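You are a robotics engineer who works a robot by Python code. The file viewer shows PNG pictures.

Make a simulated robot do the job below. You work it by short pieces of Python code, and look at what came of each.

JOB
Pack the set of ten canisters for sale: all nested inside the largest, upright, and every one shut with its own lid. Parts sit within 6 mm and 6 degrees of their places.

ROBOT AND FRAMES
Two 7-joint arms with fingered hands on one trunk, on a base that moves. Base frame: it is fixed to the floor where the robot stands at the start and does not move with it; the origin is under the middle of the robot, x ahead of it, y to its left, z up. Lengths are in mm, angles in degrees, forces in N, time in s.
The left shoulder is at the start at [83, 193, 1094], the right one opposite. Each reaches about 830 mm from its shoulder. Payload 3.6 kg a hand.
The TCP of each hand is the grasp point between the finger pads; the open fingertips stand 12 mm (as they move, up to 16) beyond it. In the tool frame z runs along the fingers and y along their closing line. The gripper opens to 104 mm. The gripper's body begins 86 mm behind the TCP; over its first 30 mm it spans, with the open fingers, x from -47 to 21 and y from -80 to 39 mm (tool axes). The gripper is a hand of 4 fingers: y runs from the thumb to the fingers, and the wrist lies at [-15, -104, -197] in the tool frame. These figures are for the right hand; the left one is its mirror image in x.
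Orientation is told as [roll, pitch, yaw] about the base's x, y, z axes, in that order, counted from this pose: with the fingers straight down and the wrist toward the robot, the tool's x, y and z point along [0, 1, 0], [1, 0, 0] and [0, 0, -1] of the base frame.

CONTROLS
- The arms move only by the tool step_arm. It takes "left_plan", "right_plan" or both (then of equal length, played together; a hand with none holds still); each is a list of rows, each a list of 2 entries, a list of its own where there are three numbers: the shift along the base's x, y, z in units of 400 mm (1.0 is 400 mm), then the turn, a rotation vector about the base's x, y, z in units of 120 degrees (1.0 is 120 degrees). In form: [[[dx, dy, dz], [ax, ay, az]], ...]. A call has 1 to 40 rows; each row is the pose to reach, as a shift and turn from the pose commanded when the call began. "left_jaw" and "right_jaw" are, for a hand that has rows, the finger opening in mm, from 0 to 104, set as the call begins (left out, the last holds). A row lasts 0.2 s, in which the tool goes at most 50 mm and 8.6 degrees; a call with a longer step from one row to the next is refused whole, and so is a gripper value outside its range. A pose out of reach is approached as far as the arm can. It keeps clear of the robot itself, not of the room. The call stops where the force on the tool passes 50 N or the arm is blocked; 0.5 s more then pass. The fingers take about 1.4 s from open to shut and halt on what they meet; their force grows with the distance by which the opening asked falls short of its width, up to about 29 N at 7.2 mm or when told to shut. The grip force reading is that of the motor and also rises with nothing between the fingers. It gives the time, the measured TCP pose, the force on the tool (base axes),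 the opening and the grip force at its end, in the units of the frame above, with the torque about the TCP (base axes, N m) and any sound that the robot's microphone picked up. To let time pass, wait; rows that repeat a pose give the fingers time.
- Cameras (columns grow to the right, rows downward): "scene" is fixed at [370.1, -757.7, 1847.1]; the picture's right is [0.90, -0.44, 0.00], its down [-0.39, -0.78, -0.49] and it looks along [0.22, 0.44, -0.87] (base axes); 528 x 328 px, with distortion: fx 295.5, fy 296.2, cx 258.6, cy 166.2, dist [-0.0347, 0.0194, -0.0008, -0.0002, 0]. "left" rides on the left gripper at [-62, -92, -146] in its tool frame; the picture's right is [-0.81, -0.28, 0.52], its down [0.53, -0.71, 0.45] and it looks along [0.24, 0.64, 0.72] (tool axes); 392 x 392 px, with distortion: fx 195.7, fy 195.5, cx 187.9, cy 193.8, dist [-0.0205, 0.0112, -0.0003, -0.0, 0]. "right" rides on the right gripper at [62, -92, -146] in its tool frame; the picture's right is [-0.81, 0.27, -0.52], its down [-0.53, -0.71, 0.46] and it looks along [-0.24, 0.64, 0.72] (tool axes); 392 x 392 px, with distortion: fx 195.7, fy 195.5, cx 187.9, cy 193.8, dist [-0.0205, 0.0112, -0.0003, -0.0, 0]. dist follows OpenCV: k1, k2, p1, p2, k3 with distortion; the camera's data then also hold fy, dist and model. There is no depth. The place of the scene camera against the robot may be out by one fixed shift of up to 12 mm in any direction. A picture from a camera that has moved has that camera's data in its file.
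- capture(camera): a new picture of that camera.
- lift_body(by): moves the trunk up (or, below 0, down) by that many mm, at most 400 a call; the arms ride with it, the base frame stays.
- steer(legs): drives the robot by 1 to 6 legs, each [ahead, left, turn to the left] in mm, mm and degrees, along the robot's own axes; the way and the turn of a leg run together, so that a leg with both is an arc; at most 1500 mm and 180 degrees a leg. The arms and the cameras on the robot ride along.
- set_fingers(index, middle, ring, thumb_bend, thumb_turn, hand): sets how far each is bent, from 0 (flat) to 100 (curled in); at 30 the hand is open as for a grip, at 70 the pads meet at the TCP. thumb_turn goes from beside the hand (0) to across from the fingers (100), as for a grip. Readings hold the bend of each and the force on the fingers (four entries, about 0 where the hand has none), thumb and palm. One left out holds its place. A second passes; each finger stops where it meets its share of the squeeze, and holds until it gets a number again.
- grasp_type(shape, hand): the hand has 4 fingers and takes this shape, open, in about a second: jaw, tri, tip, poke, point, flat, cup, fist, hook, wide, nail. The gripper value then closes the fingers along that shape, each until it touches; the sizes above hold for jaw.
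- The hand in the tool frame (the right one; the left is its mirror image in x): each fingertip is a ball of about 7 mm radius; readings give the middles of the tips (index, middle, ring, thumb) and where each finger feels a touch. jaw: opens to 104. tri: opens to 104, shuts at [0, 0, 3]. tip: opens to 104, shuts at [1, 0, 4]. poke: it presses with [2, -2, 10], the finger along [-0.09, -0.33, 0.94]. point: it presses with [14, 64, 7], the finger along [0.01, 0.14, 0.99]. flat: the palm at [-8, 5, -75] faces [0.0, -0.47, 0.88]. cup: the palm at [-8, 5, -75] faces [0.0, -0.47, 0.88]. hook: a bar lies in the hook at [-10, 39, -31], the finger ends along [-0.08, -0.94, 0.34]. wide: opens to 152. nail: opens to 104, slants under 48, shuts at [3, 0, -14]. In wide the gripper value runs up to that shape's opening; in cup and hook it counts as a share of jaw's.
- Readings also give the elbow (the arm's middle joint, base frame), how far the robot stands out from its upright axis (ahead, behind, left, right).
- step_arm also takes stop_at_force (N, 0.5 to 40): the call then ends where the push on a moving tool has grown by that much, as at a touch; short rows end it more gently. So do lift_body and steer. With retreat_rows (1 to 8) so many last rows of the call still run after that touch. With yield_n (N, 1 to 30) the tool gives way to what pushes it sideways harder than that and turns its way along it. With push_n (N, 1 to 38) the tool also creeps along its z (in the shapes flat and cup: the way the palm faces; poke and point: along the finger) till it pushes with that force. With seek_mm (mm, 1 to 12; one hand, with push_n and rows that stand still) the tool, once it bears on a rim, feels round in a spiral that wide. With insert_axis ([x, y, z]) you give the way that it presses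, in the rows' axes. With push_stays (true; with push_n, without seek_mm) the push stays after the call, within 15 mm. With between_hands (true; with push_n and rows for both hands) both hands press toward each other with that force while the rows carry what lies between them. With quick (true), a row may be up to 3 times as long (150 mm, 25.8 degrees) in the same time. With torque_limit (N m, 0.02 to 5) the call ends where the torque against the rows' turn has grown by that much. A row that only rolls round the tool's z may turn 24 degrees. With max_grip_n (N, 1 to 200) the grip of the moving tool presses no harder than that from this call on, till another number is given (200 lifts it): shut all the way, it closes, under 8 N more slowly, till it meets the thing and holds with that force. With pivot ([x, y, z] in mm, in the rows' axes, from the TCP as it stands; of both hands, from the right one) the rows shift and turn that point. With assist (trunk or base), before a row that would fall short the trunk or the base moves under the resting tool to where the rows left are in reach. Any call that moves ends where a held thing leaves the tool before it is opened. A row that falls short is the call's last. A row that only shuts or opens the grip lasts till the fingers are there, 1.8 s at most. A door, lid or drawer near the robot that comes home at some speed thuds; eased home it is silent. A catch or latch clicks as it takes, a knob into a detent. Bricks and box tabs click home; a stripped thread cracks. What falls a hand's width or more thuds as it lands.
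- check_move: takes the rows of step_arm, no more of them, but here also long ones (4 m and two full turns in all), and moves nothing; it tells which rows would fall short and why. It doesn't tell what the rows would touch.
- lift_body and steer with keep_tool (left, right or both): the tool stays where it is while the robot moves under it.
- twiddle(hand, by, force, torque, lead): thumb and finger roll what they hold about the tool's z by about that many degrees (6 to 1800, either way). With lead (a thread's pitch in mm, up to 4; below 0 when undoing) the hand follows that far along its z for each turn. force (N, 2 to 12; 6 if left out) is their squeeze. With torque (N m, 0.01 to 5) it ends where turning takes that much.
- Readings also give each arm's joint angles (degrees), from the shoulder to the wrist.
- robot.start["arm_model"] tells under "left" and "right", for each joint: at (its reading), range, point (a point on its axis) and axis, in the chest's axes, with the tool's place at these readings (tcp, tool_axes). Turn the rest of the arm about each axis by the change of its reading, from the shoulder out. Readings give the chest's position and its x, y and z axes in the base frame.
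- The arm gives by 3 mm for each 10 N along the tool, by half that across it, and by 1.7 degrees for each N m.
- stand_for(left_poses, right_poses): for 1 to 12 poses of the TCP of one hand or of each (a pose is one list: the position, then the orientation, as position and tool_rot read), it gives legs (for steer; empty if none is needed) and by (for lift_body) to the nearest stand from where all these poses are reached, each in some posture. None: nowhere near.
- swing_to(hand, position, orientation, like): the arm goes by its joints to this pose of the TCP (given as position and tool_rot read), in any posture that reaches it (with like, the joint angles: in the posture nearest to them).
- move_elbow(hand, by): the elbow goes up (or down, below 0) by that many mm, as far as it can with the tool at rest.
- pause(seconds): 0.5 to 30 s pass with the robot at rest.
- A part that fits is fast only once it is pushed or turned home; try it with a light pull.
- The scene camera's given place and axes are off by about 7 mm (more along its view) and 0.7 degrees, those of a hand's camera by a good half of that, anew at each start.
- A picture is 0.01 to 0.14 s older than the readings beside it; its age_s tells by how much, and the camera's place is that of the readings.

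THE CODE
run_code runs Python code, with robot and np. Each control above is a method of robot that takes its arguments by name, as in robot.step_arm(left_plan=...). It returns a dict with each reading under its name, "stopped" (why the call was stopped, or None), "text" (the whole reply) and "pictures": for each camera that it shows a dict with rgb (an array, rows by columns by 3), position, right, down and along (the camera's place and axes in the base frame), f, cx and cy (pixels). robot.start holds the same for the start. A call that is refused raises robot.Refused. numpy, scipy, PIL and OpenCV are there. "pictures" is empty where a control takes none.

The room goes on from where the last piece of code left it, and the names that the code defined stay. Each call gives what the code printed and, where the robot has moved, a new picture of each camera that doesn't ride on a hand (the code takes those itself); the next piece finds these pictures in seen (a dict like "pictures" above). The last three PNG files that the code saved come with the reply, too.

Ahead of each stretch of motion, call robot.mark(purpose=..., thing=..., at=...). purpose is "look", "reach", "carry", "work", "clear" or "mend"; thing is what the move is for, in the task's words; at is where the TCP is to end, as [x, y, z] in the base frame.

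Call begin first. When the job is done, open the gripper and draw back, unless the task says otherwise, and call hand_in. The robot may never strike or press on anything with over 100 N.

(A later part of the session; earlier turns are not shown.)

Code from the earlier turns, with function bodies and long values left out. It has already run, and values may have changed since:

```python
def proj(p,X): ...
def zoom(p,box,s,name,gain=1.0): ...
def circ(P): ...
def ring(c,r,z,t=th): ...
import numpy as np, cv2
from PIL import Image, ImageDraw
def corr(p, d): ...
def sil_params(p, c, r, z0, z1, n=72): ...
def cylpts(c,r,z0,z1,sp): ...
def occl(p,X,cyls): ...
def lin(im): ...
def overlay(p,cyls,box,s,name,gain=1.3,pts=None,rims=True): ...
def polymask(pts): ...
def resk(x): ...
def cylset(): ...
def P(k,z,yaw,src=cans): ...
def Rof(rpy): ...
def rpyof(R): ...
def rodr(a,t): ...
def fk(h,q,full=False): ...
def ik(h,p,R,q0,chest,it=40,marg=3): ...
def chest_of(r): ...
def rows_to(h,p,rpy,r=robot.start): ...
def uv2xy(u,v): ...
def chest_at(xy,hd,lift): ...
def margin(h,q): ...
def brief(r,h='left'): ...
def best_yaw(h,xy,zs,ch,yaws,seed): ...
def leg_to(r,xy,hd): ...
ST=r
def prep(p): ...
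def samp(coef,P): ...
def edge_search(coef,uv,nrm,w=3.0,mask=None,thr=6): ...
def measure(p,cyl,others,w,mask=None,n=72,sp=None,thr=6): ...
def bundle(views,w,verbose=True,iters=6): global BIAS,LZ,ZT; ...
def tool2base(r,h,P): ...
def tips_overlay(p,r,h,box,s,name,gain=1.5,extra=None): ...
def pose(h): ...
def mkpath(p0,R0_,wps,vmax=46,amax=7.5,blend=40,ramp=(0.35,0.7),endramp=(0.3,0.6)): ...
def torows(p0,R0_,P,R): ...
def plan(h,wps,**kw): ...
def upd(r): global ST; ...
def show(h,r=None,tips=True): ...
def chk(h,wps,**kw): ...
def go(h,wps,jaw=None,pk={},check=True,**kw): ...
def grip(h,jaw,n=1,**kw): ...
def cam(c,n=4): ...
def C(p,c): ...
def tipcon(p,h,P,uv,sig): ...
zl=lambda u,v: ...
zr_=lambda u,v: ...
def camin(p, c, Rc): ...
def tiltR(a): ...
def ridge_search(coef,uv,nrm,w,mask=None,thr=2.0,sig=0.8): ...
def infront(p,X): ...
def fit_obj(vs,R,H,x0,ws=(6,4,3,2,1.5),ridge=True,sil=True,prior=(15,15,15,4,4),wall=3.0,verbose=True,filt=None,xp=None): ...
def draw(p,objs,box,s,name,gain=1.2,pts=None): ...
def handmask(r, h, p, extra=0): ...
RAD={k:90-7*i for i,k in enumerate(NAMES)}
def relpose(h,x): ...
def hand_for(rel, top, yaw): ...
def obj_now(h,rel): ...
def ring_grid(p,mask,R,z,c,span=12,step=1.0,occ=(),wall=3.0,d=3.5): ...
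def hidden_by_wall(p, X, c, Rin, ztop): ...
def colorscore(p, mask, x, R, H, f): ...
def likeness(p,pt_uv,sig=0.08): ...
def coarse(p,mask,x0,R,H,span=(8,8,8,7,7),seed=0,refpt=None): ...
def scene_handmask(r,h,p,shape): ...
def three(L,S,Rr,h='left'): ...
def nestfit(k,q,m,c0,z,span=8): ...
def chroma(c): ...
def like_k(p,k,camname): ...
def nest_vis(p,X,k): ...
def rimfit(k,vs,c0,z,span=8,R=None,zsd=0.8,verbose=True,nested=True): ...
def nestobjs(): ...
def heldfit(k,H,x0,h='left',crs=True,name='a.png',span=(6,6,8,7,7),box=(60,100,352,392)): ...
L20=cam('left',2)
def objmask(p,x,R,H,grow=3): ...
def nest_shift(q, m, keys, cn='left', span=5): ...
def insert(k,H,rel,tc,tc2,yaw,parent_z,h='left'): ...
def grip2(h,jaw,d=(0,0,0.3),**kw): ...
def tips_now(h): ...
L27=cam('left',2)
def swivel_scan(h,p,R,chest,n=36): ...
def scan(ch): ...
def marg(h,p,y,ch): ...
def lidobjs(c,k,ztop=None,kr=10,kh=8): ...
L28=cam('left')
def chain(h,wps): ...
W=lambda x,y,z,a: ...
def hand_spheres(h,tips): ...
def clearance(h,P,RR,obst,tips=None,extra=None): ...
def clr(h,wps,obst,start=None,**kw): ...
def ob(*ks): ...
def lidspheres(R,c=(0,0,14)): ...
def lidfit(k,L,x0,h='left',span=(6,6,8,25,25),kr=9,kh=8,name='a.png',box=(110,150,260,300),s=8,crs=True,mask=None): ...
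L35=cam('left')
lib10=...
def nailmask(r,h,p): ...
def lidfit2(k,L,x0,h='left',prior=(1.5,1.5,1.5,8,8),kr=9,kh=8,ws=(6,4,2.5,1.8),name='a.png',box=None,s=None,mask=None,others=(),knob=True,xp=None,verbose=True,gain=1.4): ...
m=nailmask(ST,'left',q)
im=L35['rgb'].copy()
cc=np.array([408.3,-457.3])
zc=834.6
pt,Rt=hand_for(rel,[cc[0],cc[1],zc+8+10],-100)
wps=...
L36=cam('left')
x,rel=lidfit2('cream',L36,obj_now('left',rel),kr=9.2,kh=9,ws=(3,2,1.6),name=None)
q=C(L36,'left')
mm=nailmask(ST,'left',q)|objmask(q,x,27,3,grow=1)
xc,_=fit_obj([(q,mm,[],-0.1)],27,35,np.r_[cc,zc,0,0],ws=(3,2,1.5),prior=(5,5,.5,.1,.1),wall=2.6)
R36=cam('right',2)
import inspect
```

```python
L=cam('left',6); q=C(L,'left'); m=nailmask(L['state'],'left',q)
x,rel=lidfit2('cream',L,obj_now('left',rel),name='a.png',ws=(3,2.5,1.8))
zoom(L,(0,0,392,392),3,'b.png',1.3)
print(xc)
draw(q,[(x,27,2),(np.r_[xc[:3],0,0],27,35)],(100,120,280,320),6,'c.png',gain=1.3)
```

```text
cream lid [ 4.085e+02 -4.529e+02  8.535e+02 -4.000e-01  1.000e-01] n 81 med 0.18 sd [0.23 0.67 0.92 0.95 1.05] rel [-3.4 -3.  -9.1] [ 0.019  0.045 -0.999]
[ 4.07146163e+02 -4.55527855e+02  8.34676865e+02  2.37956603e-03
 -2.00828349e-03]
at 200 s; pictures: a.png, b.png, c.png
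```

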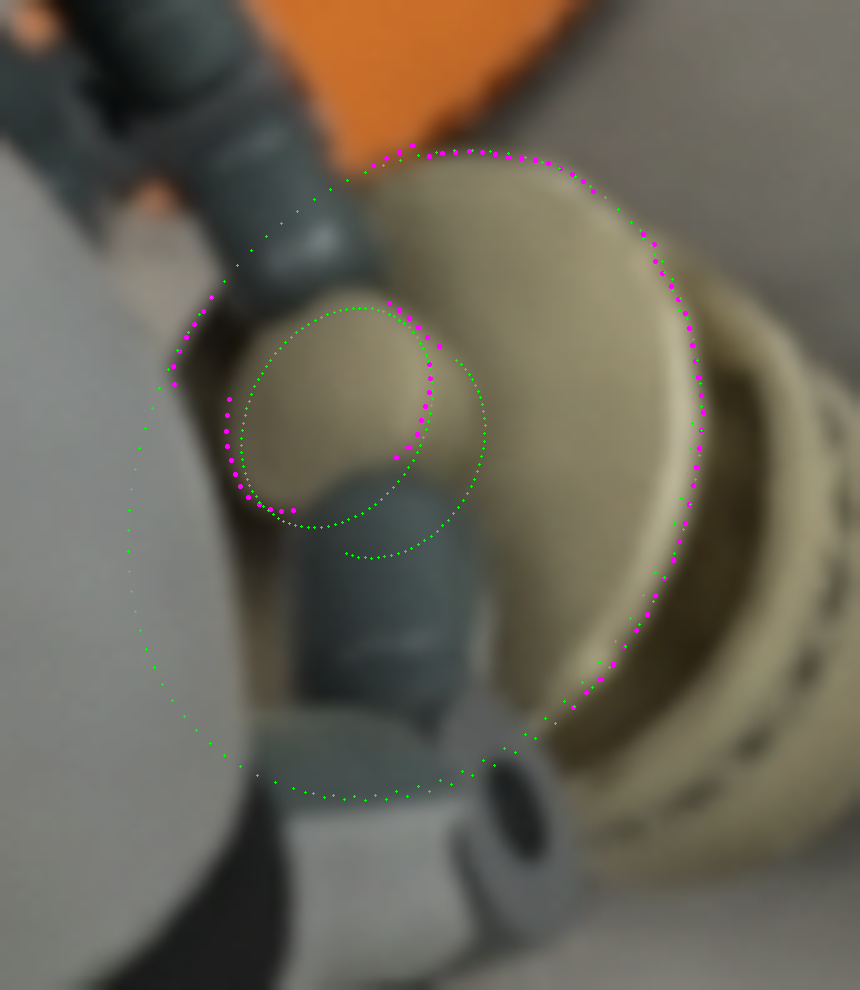

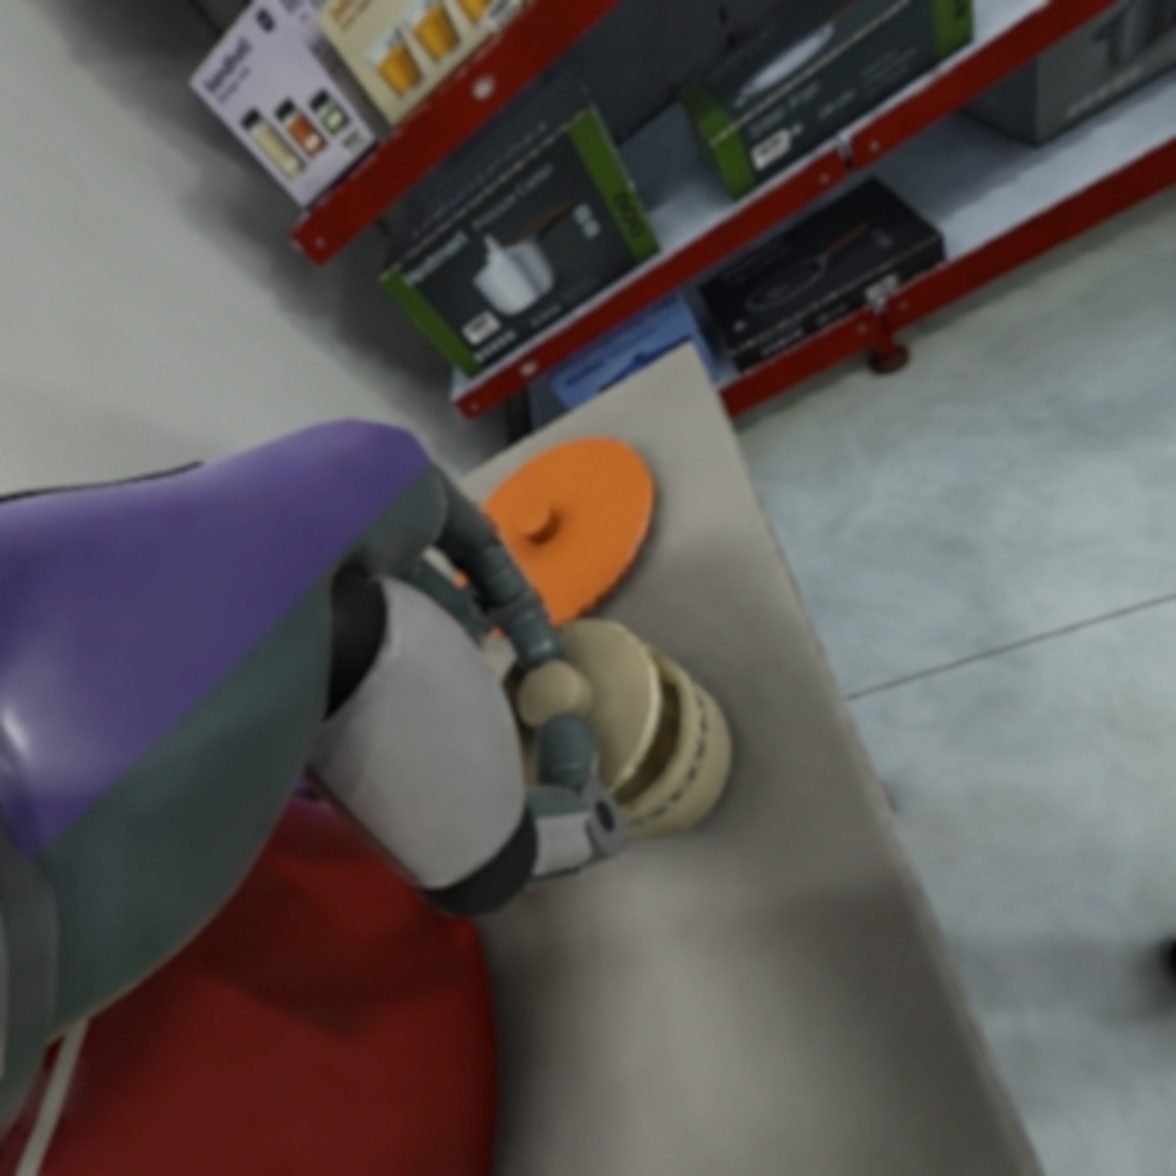

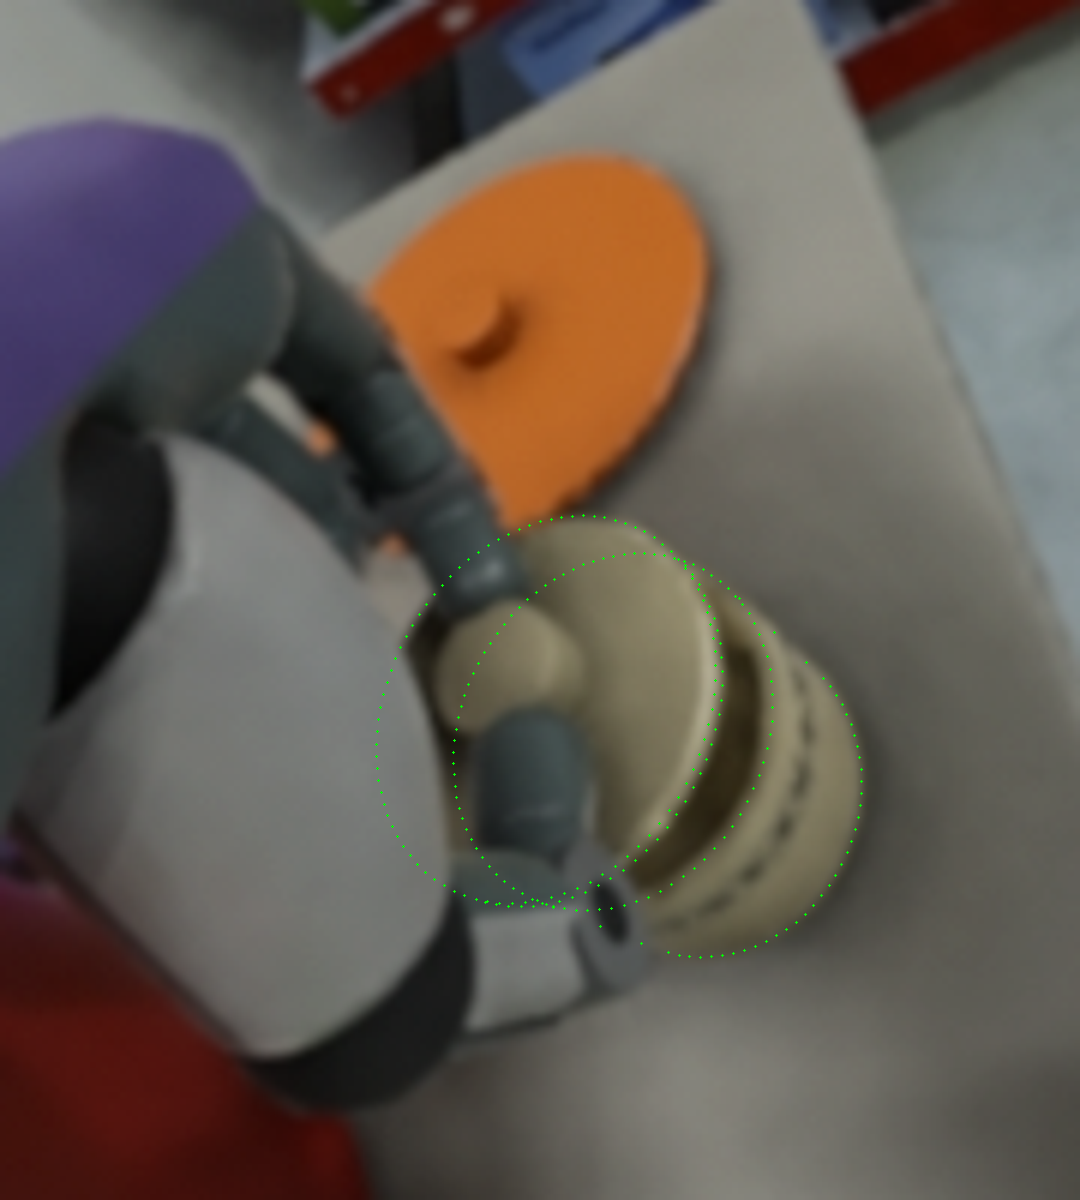

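```python
p,R=pose('left'); d=np.array([-1.3,-2.2,0])
robot.mark(purpose='carry',thing='cream lid onto the cream canister',at=(p+d+[0,0,-16]).round().tolist())
r=go('left',[(p+d+[0,0,-6],None,2),(p+d+[0,0,-18],None)],pk=dict(vmax=3.5,ramp=(),endramp=()),stop_at_force=2)
L=cam('left',6); q=C(L,'left')
x,rel2=lidfit2('cream',L,obj_now('left',rel),name='a.png',ws=(4,3,2.5,1.8))
draw(q,[(np.r_[xc[:3],0,0],27,35)],(100,120,280,320),6,'c.png',gain=1.3)
```

```text
t 201.6 stop: stopped in row 6 (left hand): the force on the tool changed by as much as was asked; the commanded pose now lies on the row's line, as far along as the tool got | left [410.5, -461.4, 834.0] [1.2, -3.1, -100.1] F [0.1, -1.5, 1.3] T [0.03, 0.01, -0.04] w 15.0 gf 5.0 ff [5.2, 0.0, 0.0, 0.0, 5.0, 0.0]
   tips [[-3.6, 13.0, -14.5], [8.0, -3.0, -56.6], [24.6, -5.0, -64.3], [-3.7, -16.7, -15.3]] bend [74.0, 100.0, 100.0, 50.0, 100.0] q [68.4, 16.0, -80.1, 117.9, 31.1, -67.8, 21.6] elbow [565.9, -96.6, 975.8]
   extra {'left_touch': [[-3.8, 8.4, -13.5], None, None, [-3.0, -10.2, -15.1]], "left joints allow a turn about the tool's z of": [200.0, -90.0], 'stopped in row 6 (left hand)': "the force on the tool changed by as much as was asked; the commanded pose now lies on the row's line, as far along as the tool got"}
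cream lid [ 406.7 -457.8  843.5   -1.4    2.2] n 80 med 0.18 sd [0.22 0.65 0.89 0.9  1.03] rel [-4.1 -2.4 -9.7] [ 0.055  0.024 -0.998]
at 202 s; pictures: scene, a.png, c.png
```

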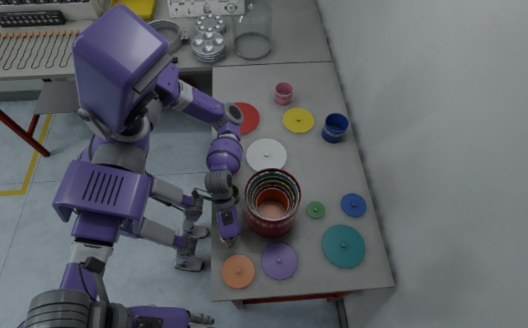

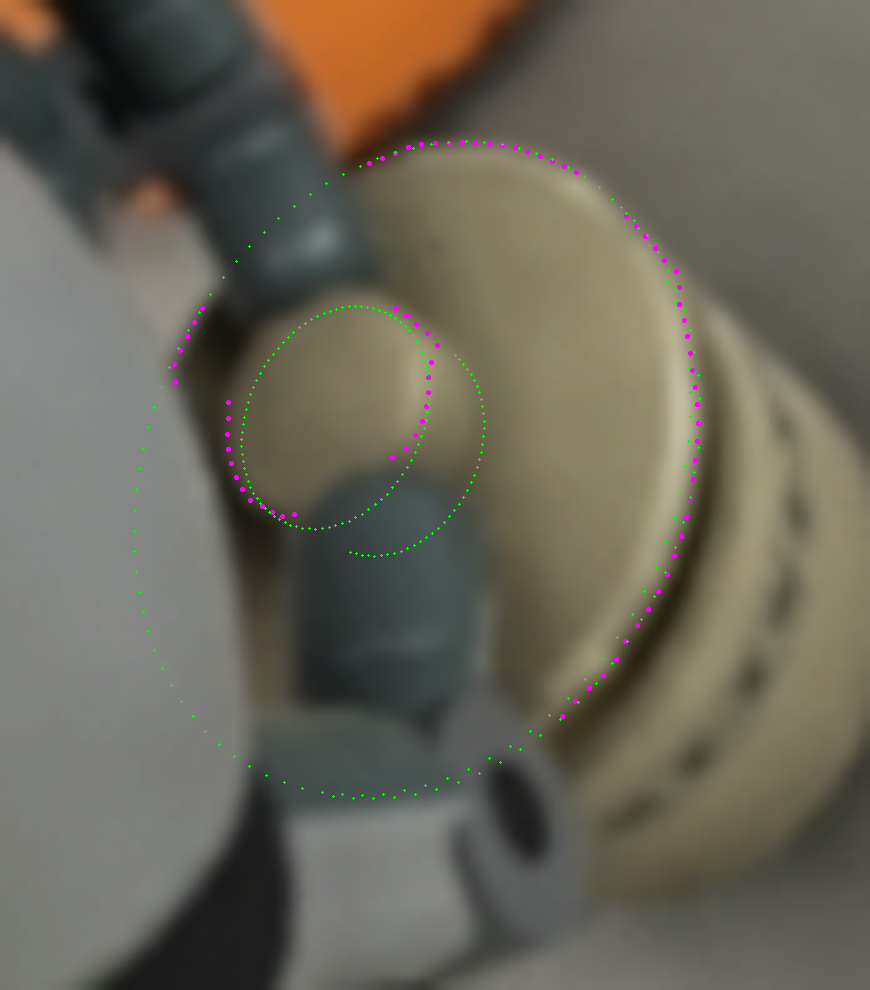

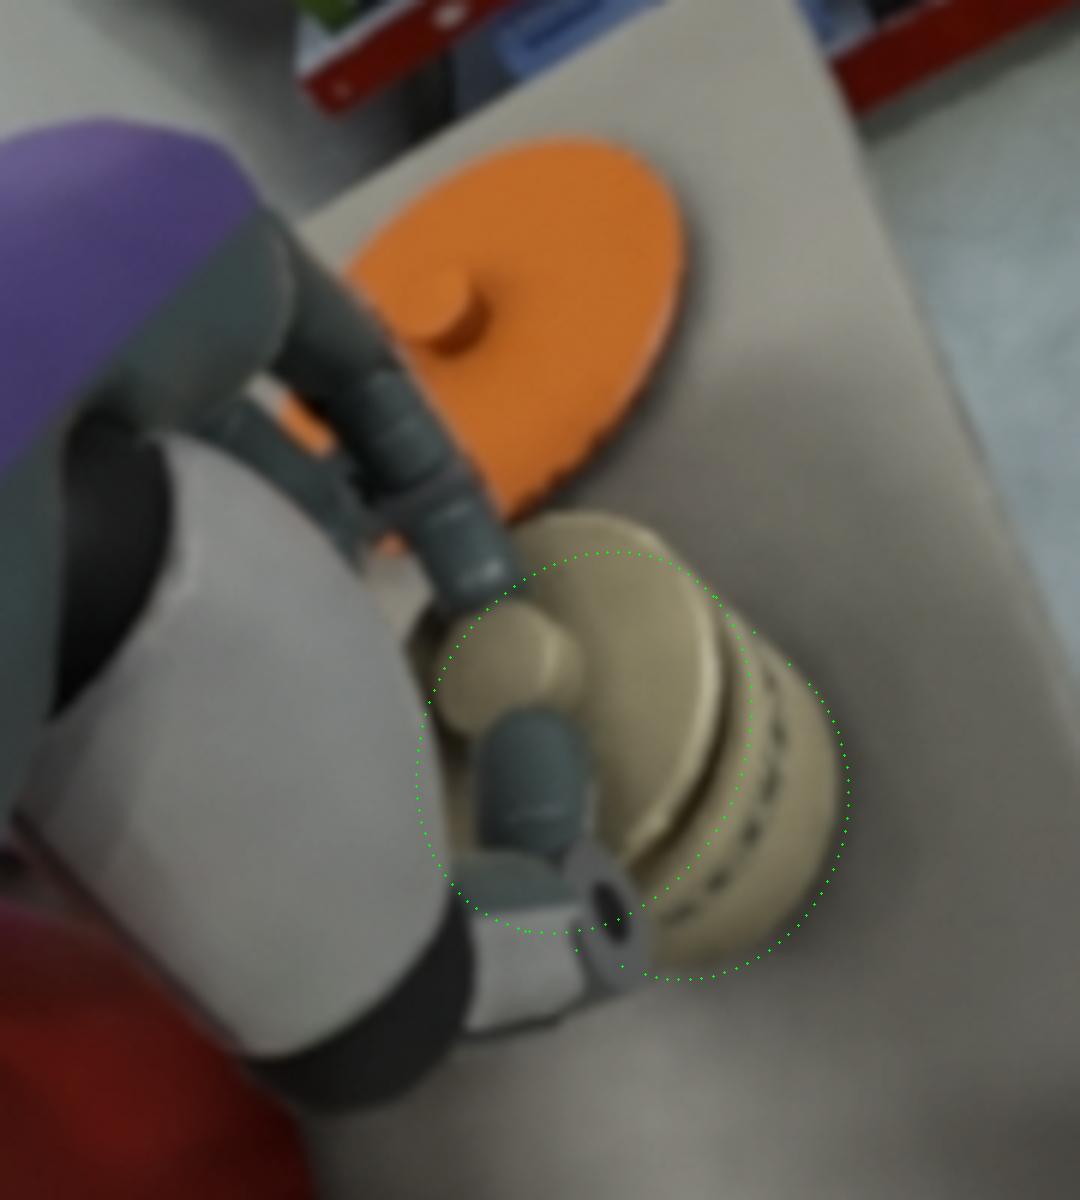

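```python
m=nailmask(L['state'],'left',q)
# mask the lid too
def lidmask(q,x,R,extra=2):
    mm=np.zeros((392,392),np.uint8); Rc=tiltR(x[3:]); t=np.linspace(0,2*np.pi,60)
    X=np.r_[ring(np.zeros(2),R+extra*0.5,0,t),ring(np.zeros(2),R+extra*0.5,-3,t)]@Rc.T+x[:3]
    cv2.fillConvexPoly(mm,cv2.convexHull(proj(q,X).round().astype(np.int32)),1); return mm>0
mm=m|lidmask(q,x,27,3)
xc2,b=fit_obj([(q,mm,[],0)],27,35,np.r_[xc[:3],0,0],ws=(4,3,2,1.5),ridge=False,prior=(4,4,0.7,0.01,0.01))
draw(q,[(xc2,27,35),(x,27,2)],(160,190,260,290),11,'c.png',gain=1.5,pts=fit_obj.pts[0])
zoom(L,(160,190,260,290),11,'b.png',1.6)
print(x, q['position'])
```

```text
top [ 407.8 -457.7  834.8] tilt [0. 0.] bottom [ 407.8 -457.7  799.8] n 36 med 0.13 sd [0.22 0.32 0.68 0.01 0.01]
[ 406.72660609 -457.76950544  843.46843626   -1.36095046    2.23388208] [ 364.64594474 -363.85452063  969.14383777]
at 202 s; pictures: c.png, b.png
```

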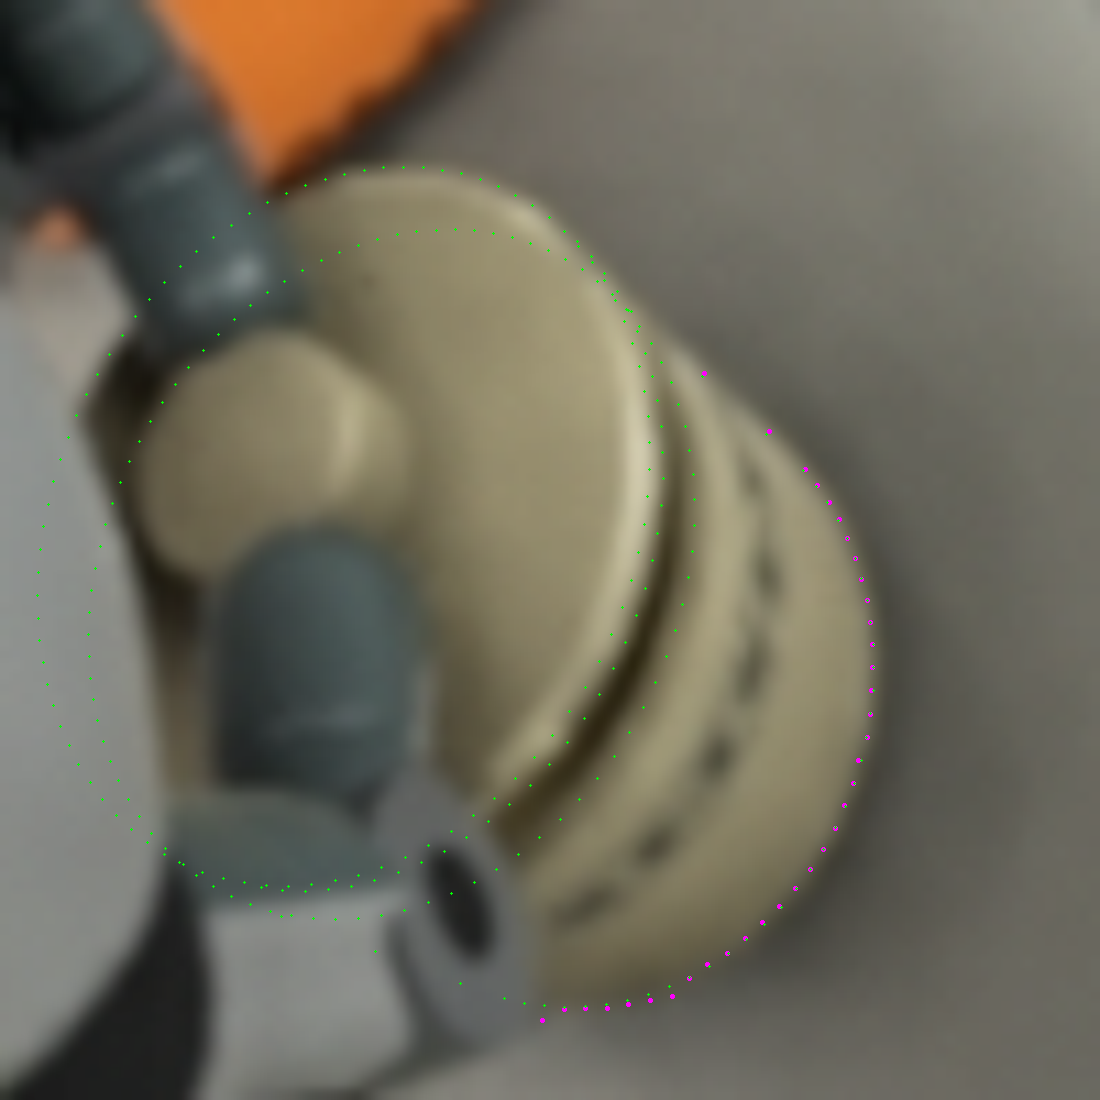

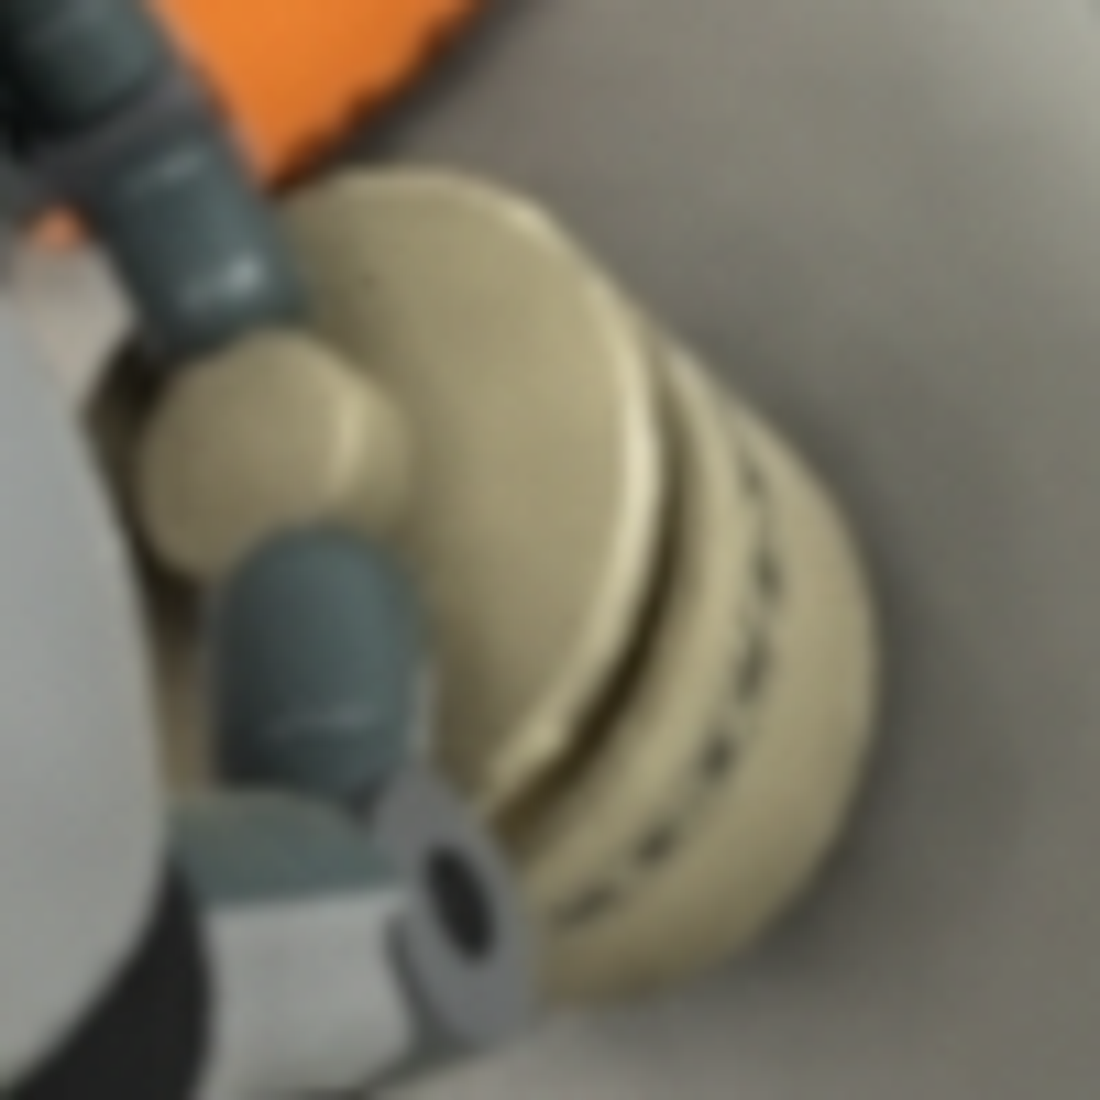

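```python
p,R=pose('left'); d=np.array([1.4,0.8,0])
rows=[[list((d+[0,0,z])/400),[0,0,0]] for z in (0.3,-2,-4.5,-7)]
r=upd(robot.step_arm(left_plan=rows,stop_at_force=3)); show('left')
L=cam('left',6); q=C(L,'left')
x,rel2=lidfit2('cream',L,obj_now('left',rel),name='a.png',ws=(4,3,2.5,1.8))
mm=nailmask(L['state'],'left',q)|lidmask(q,x,27,3)
xc2,b=fit_obj([(q,mm,[],0)],27,35,np.r_[xc[:3],0,0],ws=(4,3,2,1.5),ridge=False,prior=(4,4,0.7,0.01,0.01))
zoom(L,(160,190,260,290),11,'b.png',1.6)
```

```text
t 202.9 stop: stopped in row 4 (left hand): the force on the tool changed by as much as was asked; the commanded pose now lies on the row's line, as far along as the tool got | left [410.9, -460.4, 834.0] [1.2, -3.1, -100.1] F [0.4, 0.2, 1.4] T [-0.02, 0.01, 0.02] w 14.5 gf 5.0 ff [5.7, 0.0, 0.0, 0.0, 4.4, 0.1]
   tips [[-3.6, 13.0, -14.5], [8.0, -3.0, -56.6], [24.6, -5.0, -64.3], [-2.2, -16.4, -15.0]] bend [74.0, 100.0, 100.0, 50.0, 100.0] q [68.4, 16.2, -79.9, 117.9, 31.3, -67.7, 21.4] elbow [568.1, -94.3, 970.0]
   extra {'left_touch': [[-2.8, 8.8, -12.0], None, None, [-0.8, -11.3, -14.6]], "left joints allow a turn about the tool's z of": [200.0, -90.0], 'stopped in row 4 (left hand)': "the force on the tool changed by as much as was asked; the commanded pose now lies on the row's line, as far along as the tool got"}
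cream lid [ 408.5 -456.   842.8   -2.2    1.7] n 84 med 0.22 sd [0.21 0.66 0.89 0.95 1.11] rel [-3.  -3.4 -9.1] [ 0.043  0.012 -0.999]
top [ 409.3 -456.3  834.8] tilt [ 0. -0.] bottom [ 409.3 -456.3  799.8] n 36 med 0.1 sd [0.21 0.31 0.68 0.01 0.01]
at 203 s; pictures: scene, a.png, b.png
```

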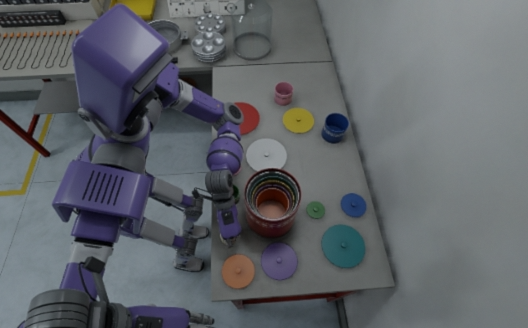

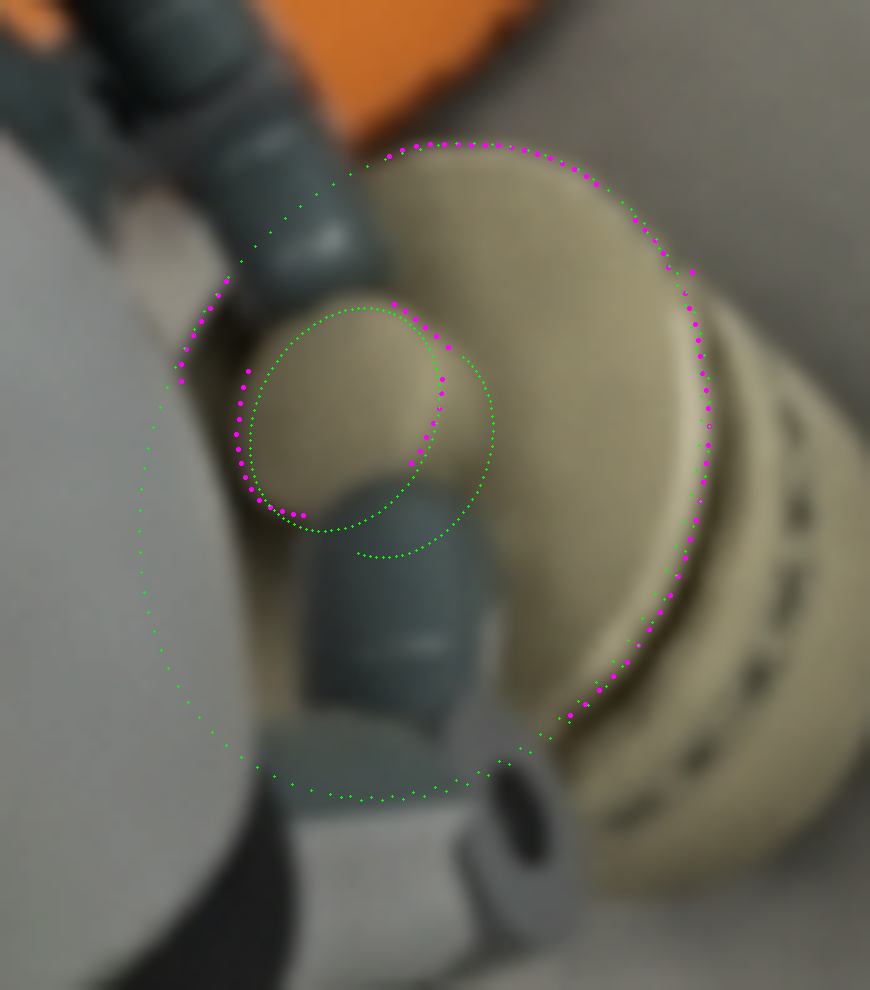

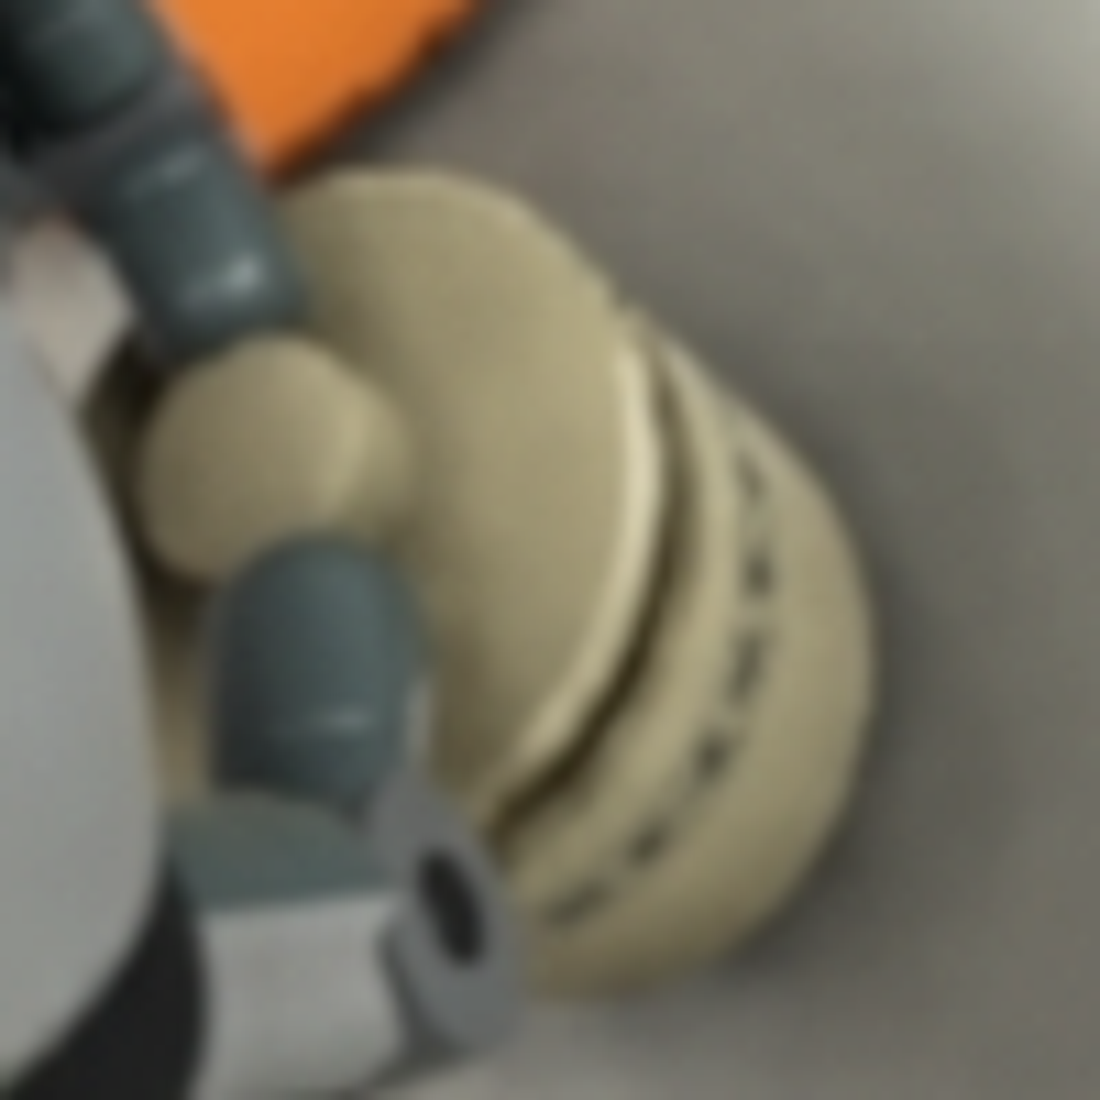

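```python
p,R=pose('left')
robot.mark(purpose='work',thing='press the cream lid home',at=(p+[0,0,-5]).round().tolist())
r=upd(robot.step_arm(left_plan=[[[0,0,0],[0,0,0]]]*6,push_n=10,insert_axis=[0,0,-1])); show('left'); print(r['text'][:900])
L=cam('left',6); q=C(L,'left')
x,rel2=lidfit2('cream',L,obj_now('left',rel),name='a.png',ws=(4,3,2.5,1.8))
mm=nailmask(L['state'],'left',q)|lidmask(q,x,27,3)
xc2,b=fit_obj([(q,mm,[],0)],27,35,np.r_[xc[:3],0,0],ws=(4,3,2,1.5),ridge=False,prior=(4,4,0.7,0.01,0.01))
zoom(L,(160,190,260,290),11,'b.png',1.6)
```

```text
t 204.2 stop: None | left [409.6, -460.2, 833.2] [1.2, -3.6, -100.0] F [0.4, 0.0, 9.9] T [-0.14, 0.07, 0.0] w 15.5 gf 4.9 ff [15.1, 0.0, 0.1, 0.1, 7.9, 0.1]
   tips [[-3.3, 12.2, -14.9], [8.0, -3.0, -56.6], [24.6, -5.0, -64.3], [-2.2, -16.4, -15.0]] bend [74.0, 100.0, 100.0, 50.0, 100.0] q [68.1, 16.4, -79.9, 117.8, 31.0, -66.9, 21.2] elbow [566.9, -91.5, 967.5]
   extra {'left_mean force': [0.31, 0.19, 7.59], 'left_touch': [[-3.6, 11.9, -9.1], None, None, [-1.6, -11.7, -14.5]], 'right_mean force': [0.27, -0.03, 0.03], "left joints allow a turn about the tool's z of": [200.0, -90.0]}
time: 204.2
left_position: [409.6, -460.2, 833.2]
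left_tool_rot: [1.2, -3.6, -100.0]
left_force: [0.4, 0.0, 9.9]
left_mean force: [0.31, 0.19, 7.59]
left_torque: [-0.14, 0.07, 0.0]
left_width: 15.5
left_grasp_force: 4.9
left_shape: nail
left_bend: [74.0, 100.0, 100.0, 50.0, 100.0]
left_finger forces: [15.1, 0.0, 0.1, 0.1, 7.9, 0.1]
left_fingertips: [[-3.3, 12.2, -14.9], [8.0, -3.0, -56.6], [24.6, -5.0, -64.3], [-2.2, -16.4, -15.0]]
left_touch: [[-3.6, 11.9, -9.1], -, -, [-1.6, -11.7, -14.5]]
left_joint angles: [68.1, 16.4, -79.9, 117.8, 31.0, -66.9, 21.2]
left_elbow: [566.9, -91.5, 967.5]
right_position: [247.7, -686.1, 1218.6]
right_tool_rot: [0.2, 0.1, -29.1]
right_force: [-0.3, 0.4, -1.0]
right_mean force: [0.27, -0.03, 0.03]
right_torque: [0.03, -0.02, 0.01]
right_width: 103.3
right_grasp_force: 0.1
right_shape: jaw
right_bend: [30.0, 30.0, 30.0, 30.0, 97.0]
right_finger forces: [0.0
cream lid [ 4.097e+02 -4.565e+02  8.425e+02 -3.400e+00  8.000e-01] n 69 med 0.15 sd [0.21 0.74 0.98 0.99 1.35] rel [-0.3 -3.1 -9.5] [ 0.024  0.002 -1.   ]
top [ 410.6 -456.8  834.8] tilt [ 0. -0.] bottom [ 410.6 -456.8  799.8] n 34 med 0.1 sd [0.21 0.35 0.69 0.01 0.01]
at 204 s; pictures: scene, a.png, b.png
```

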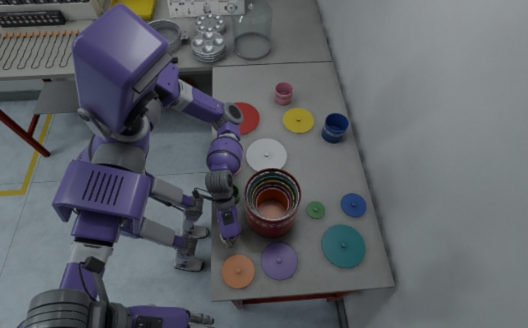

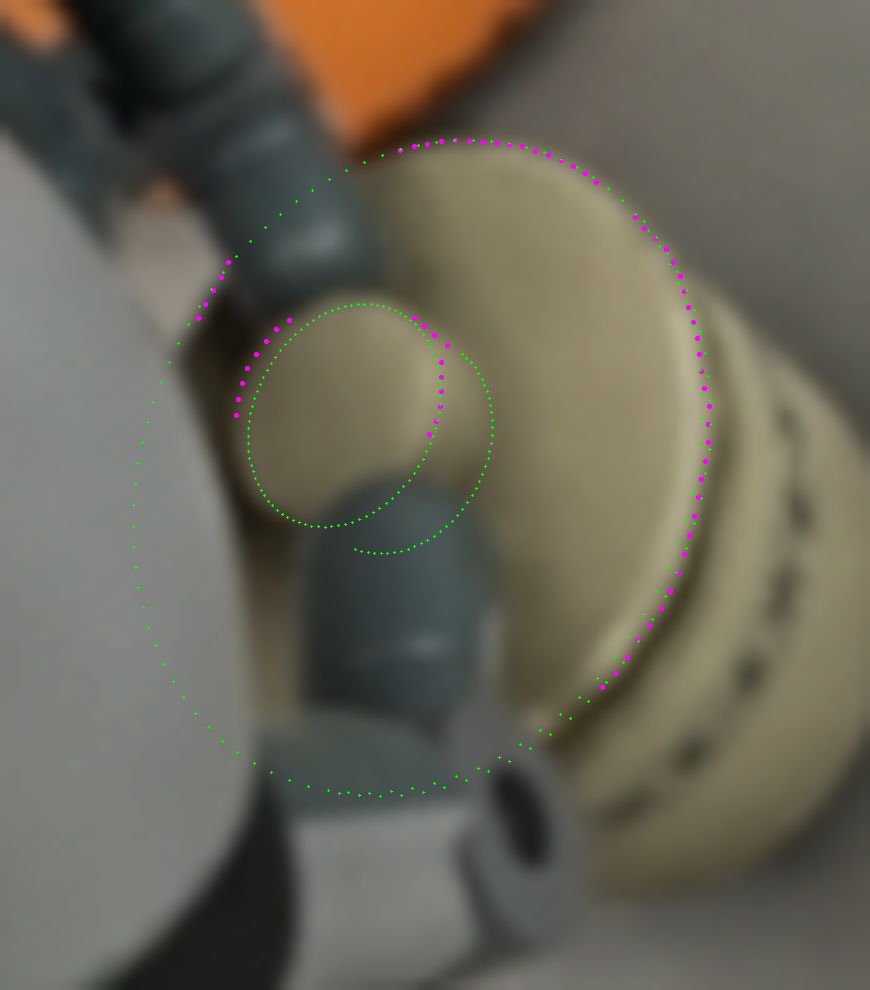

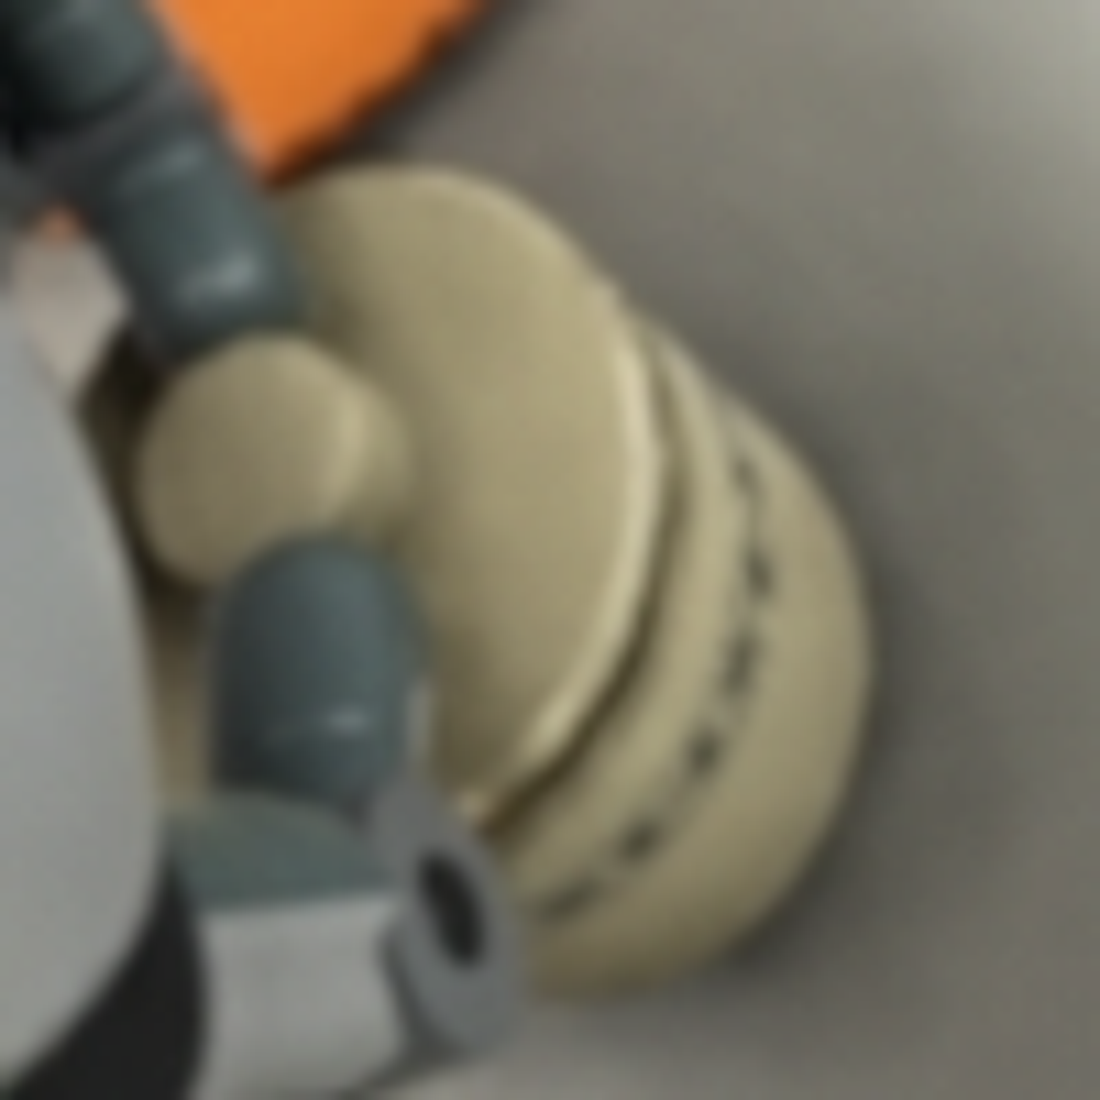

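```python
r=robot.capture(camera='left'); print({k:v for k,v in r.items() if k.startswith('left') or k=='time'})
x,rel2=lidfit2('cream',L,obj_now('left',rel2),name='a.png',ws=(2.5,1.8),kr=9.5,kh=9.5,prior=(1.5,1.5,1.5,8,8))
x,rel2=lidfit2('cream',L,obj_now('left',rel2),name=None,ws=(2.5,1.8),knob=False)
draw(q,[(xc2,27,35),(x,27,2.5),(np.r_[x[:3]+tiltR(x[3:])@[0,0,-8],x[3:]],23.5,0.1)],(160,190,260,290),11,'c.png',gain=1.6)
```

```text
{}
cream lid [ 4.099e+02 -4.567e+02  8.422e+02 -3.900e+00  4.000e-01] n 67 med 0.15 sd [0.2  0.69 0.85 0.97 1.22] rel [-0.2 -2.9 -9.2] [ 0.017 -0.005 -1.   ]
cream lid [ 409.9 -456.6  842.1   -3.9    1.9] n 50 med 0.1 sd [0.22 0.88 1.16 1.09 1.41] rel [-0.1 -3.  -9.1] [ 0.041 -0.01  -0.999]
at 204 s; pictures: a.png, c.png
```

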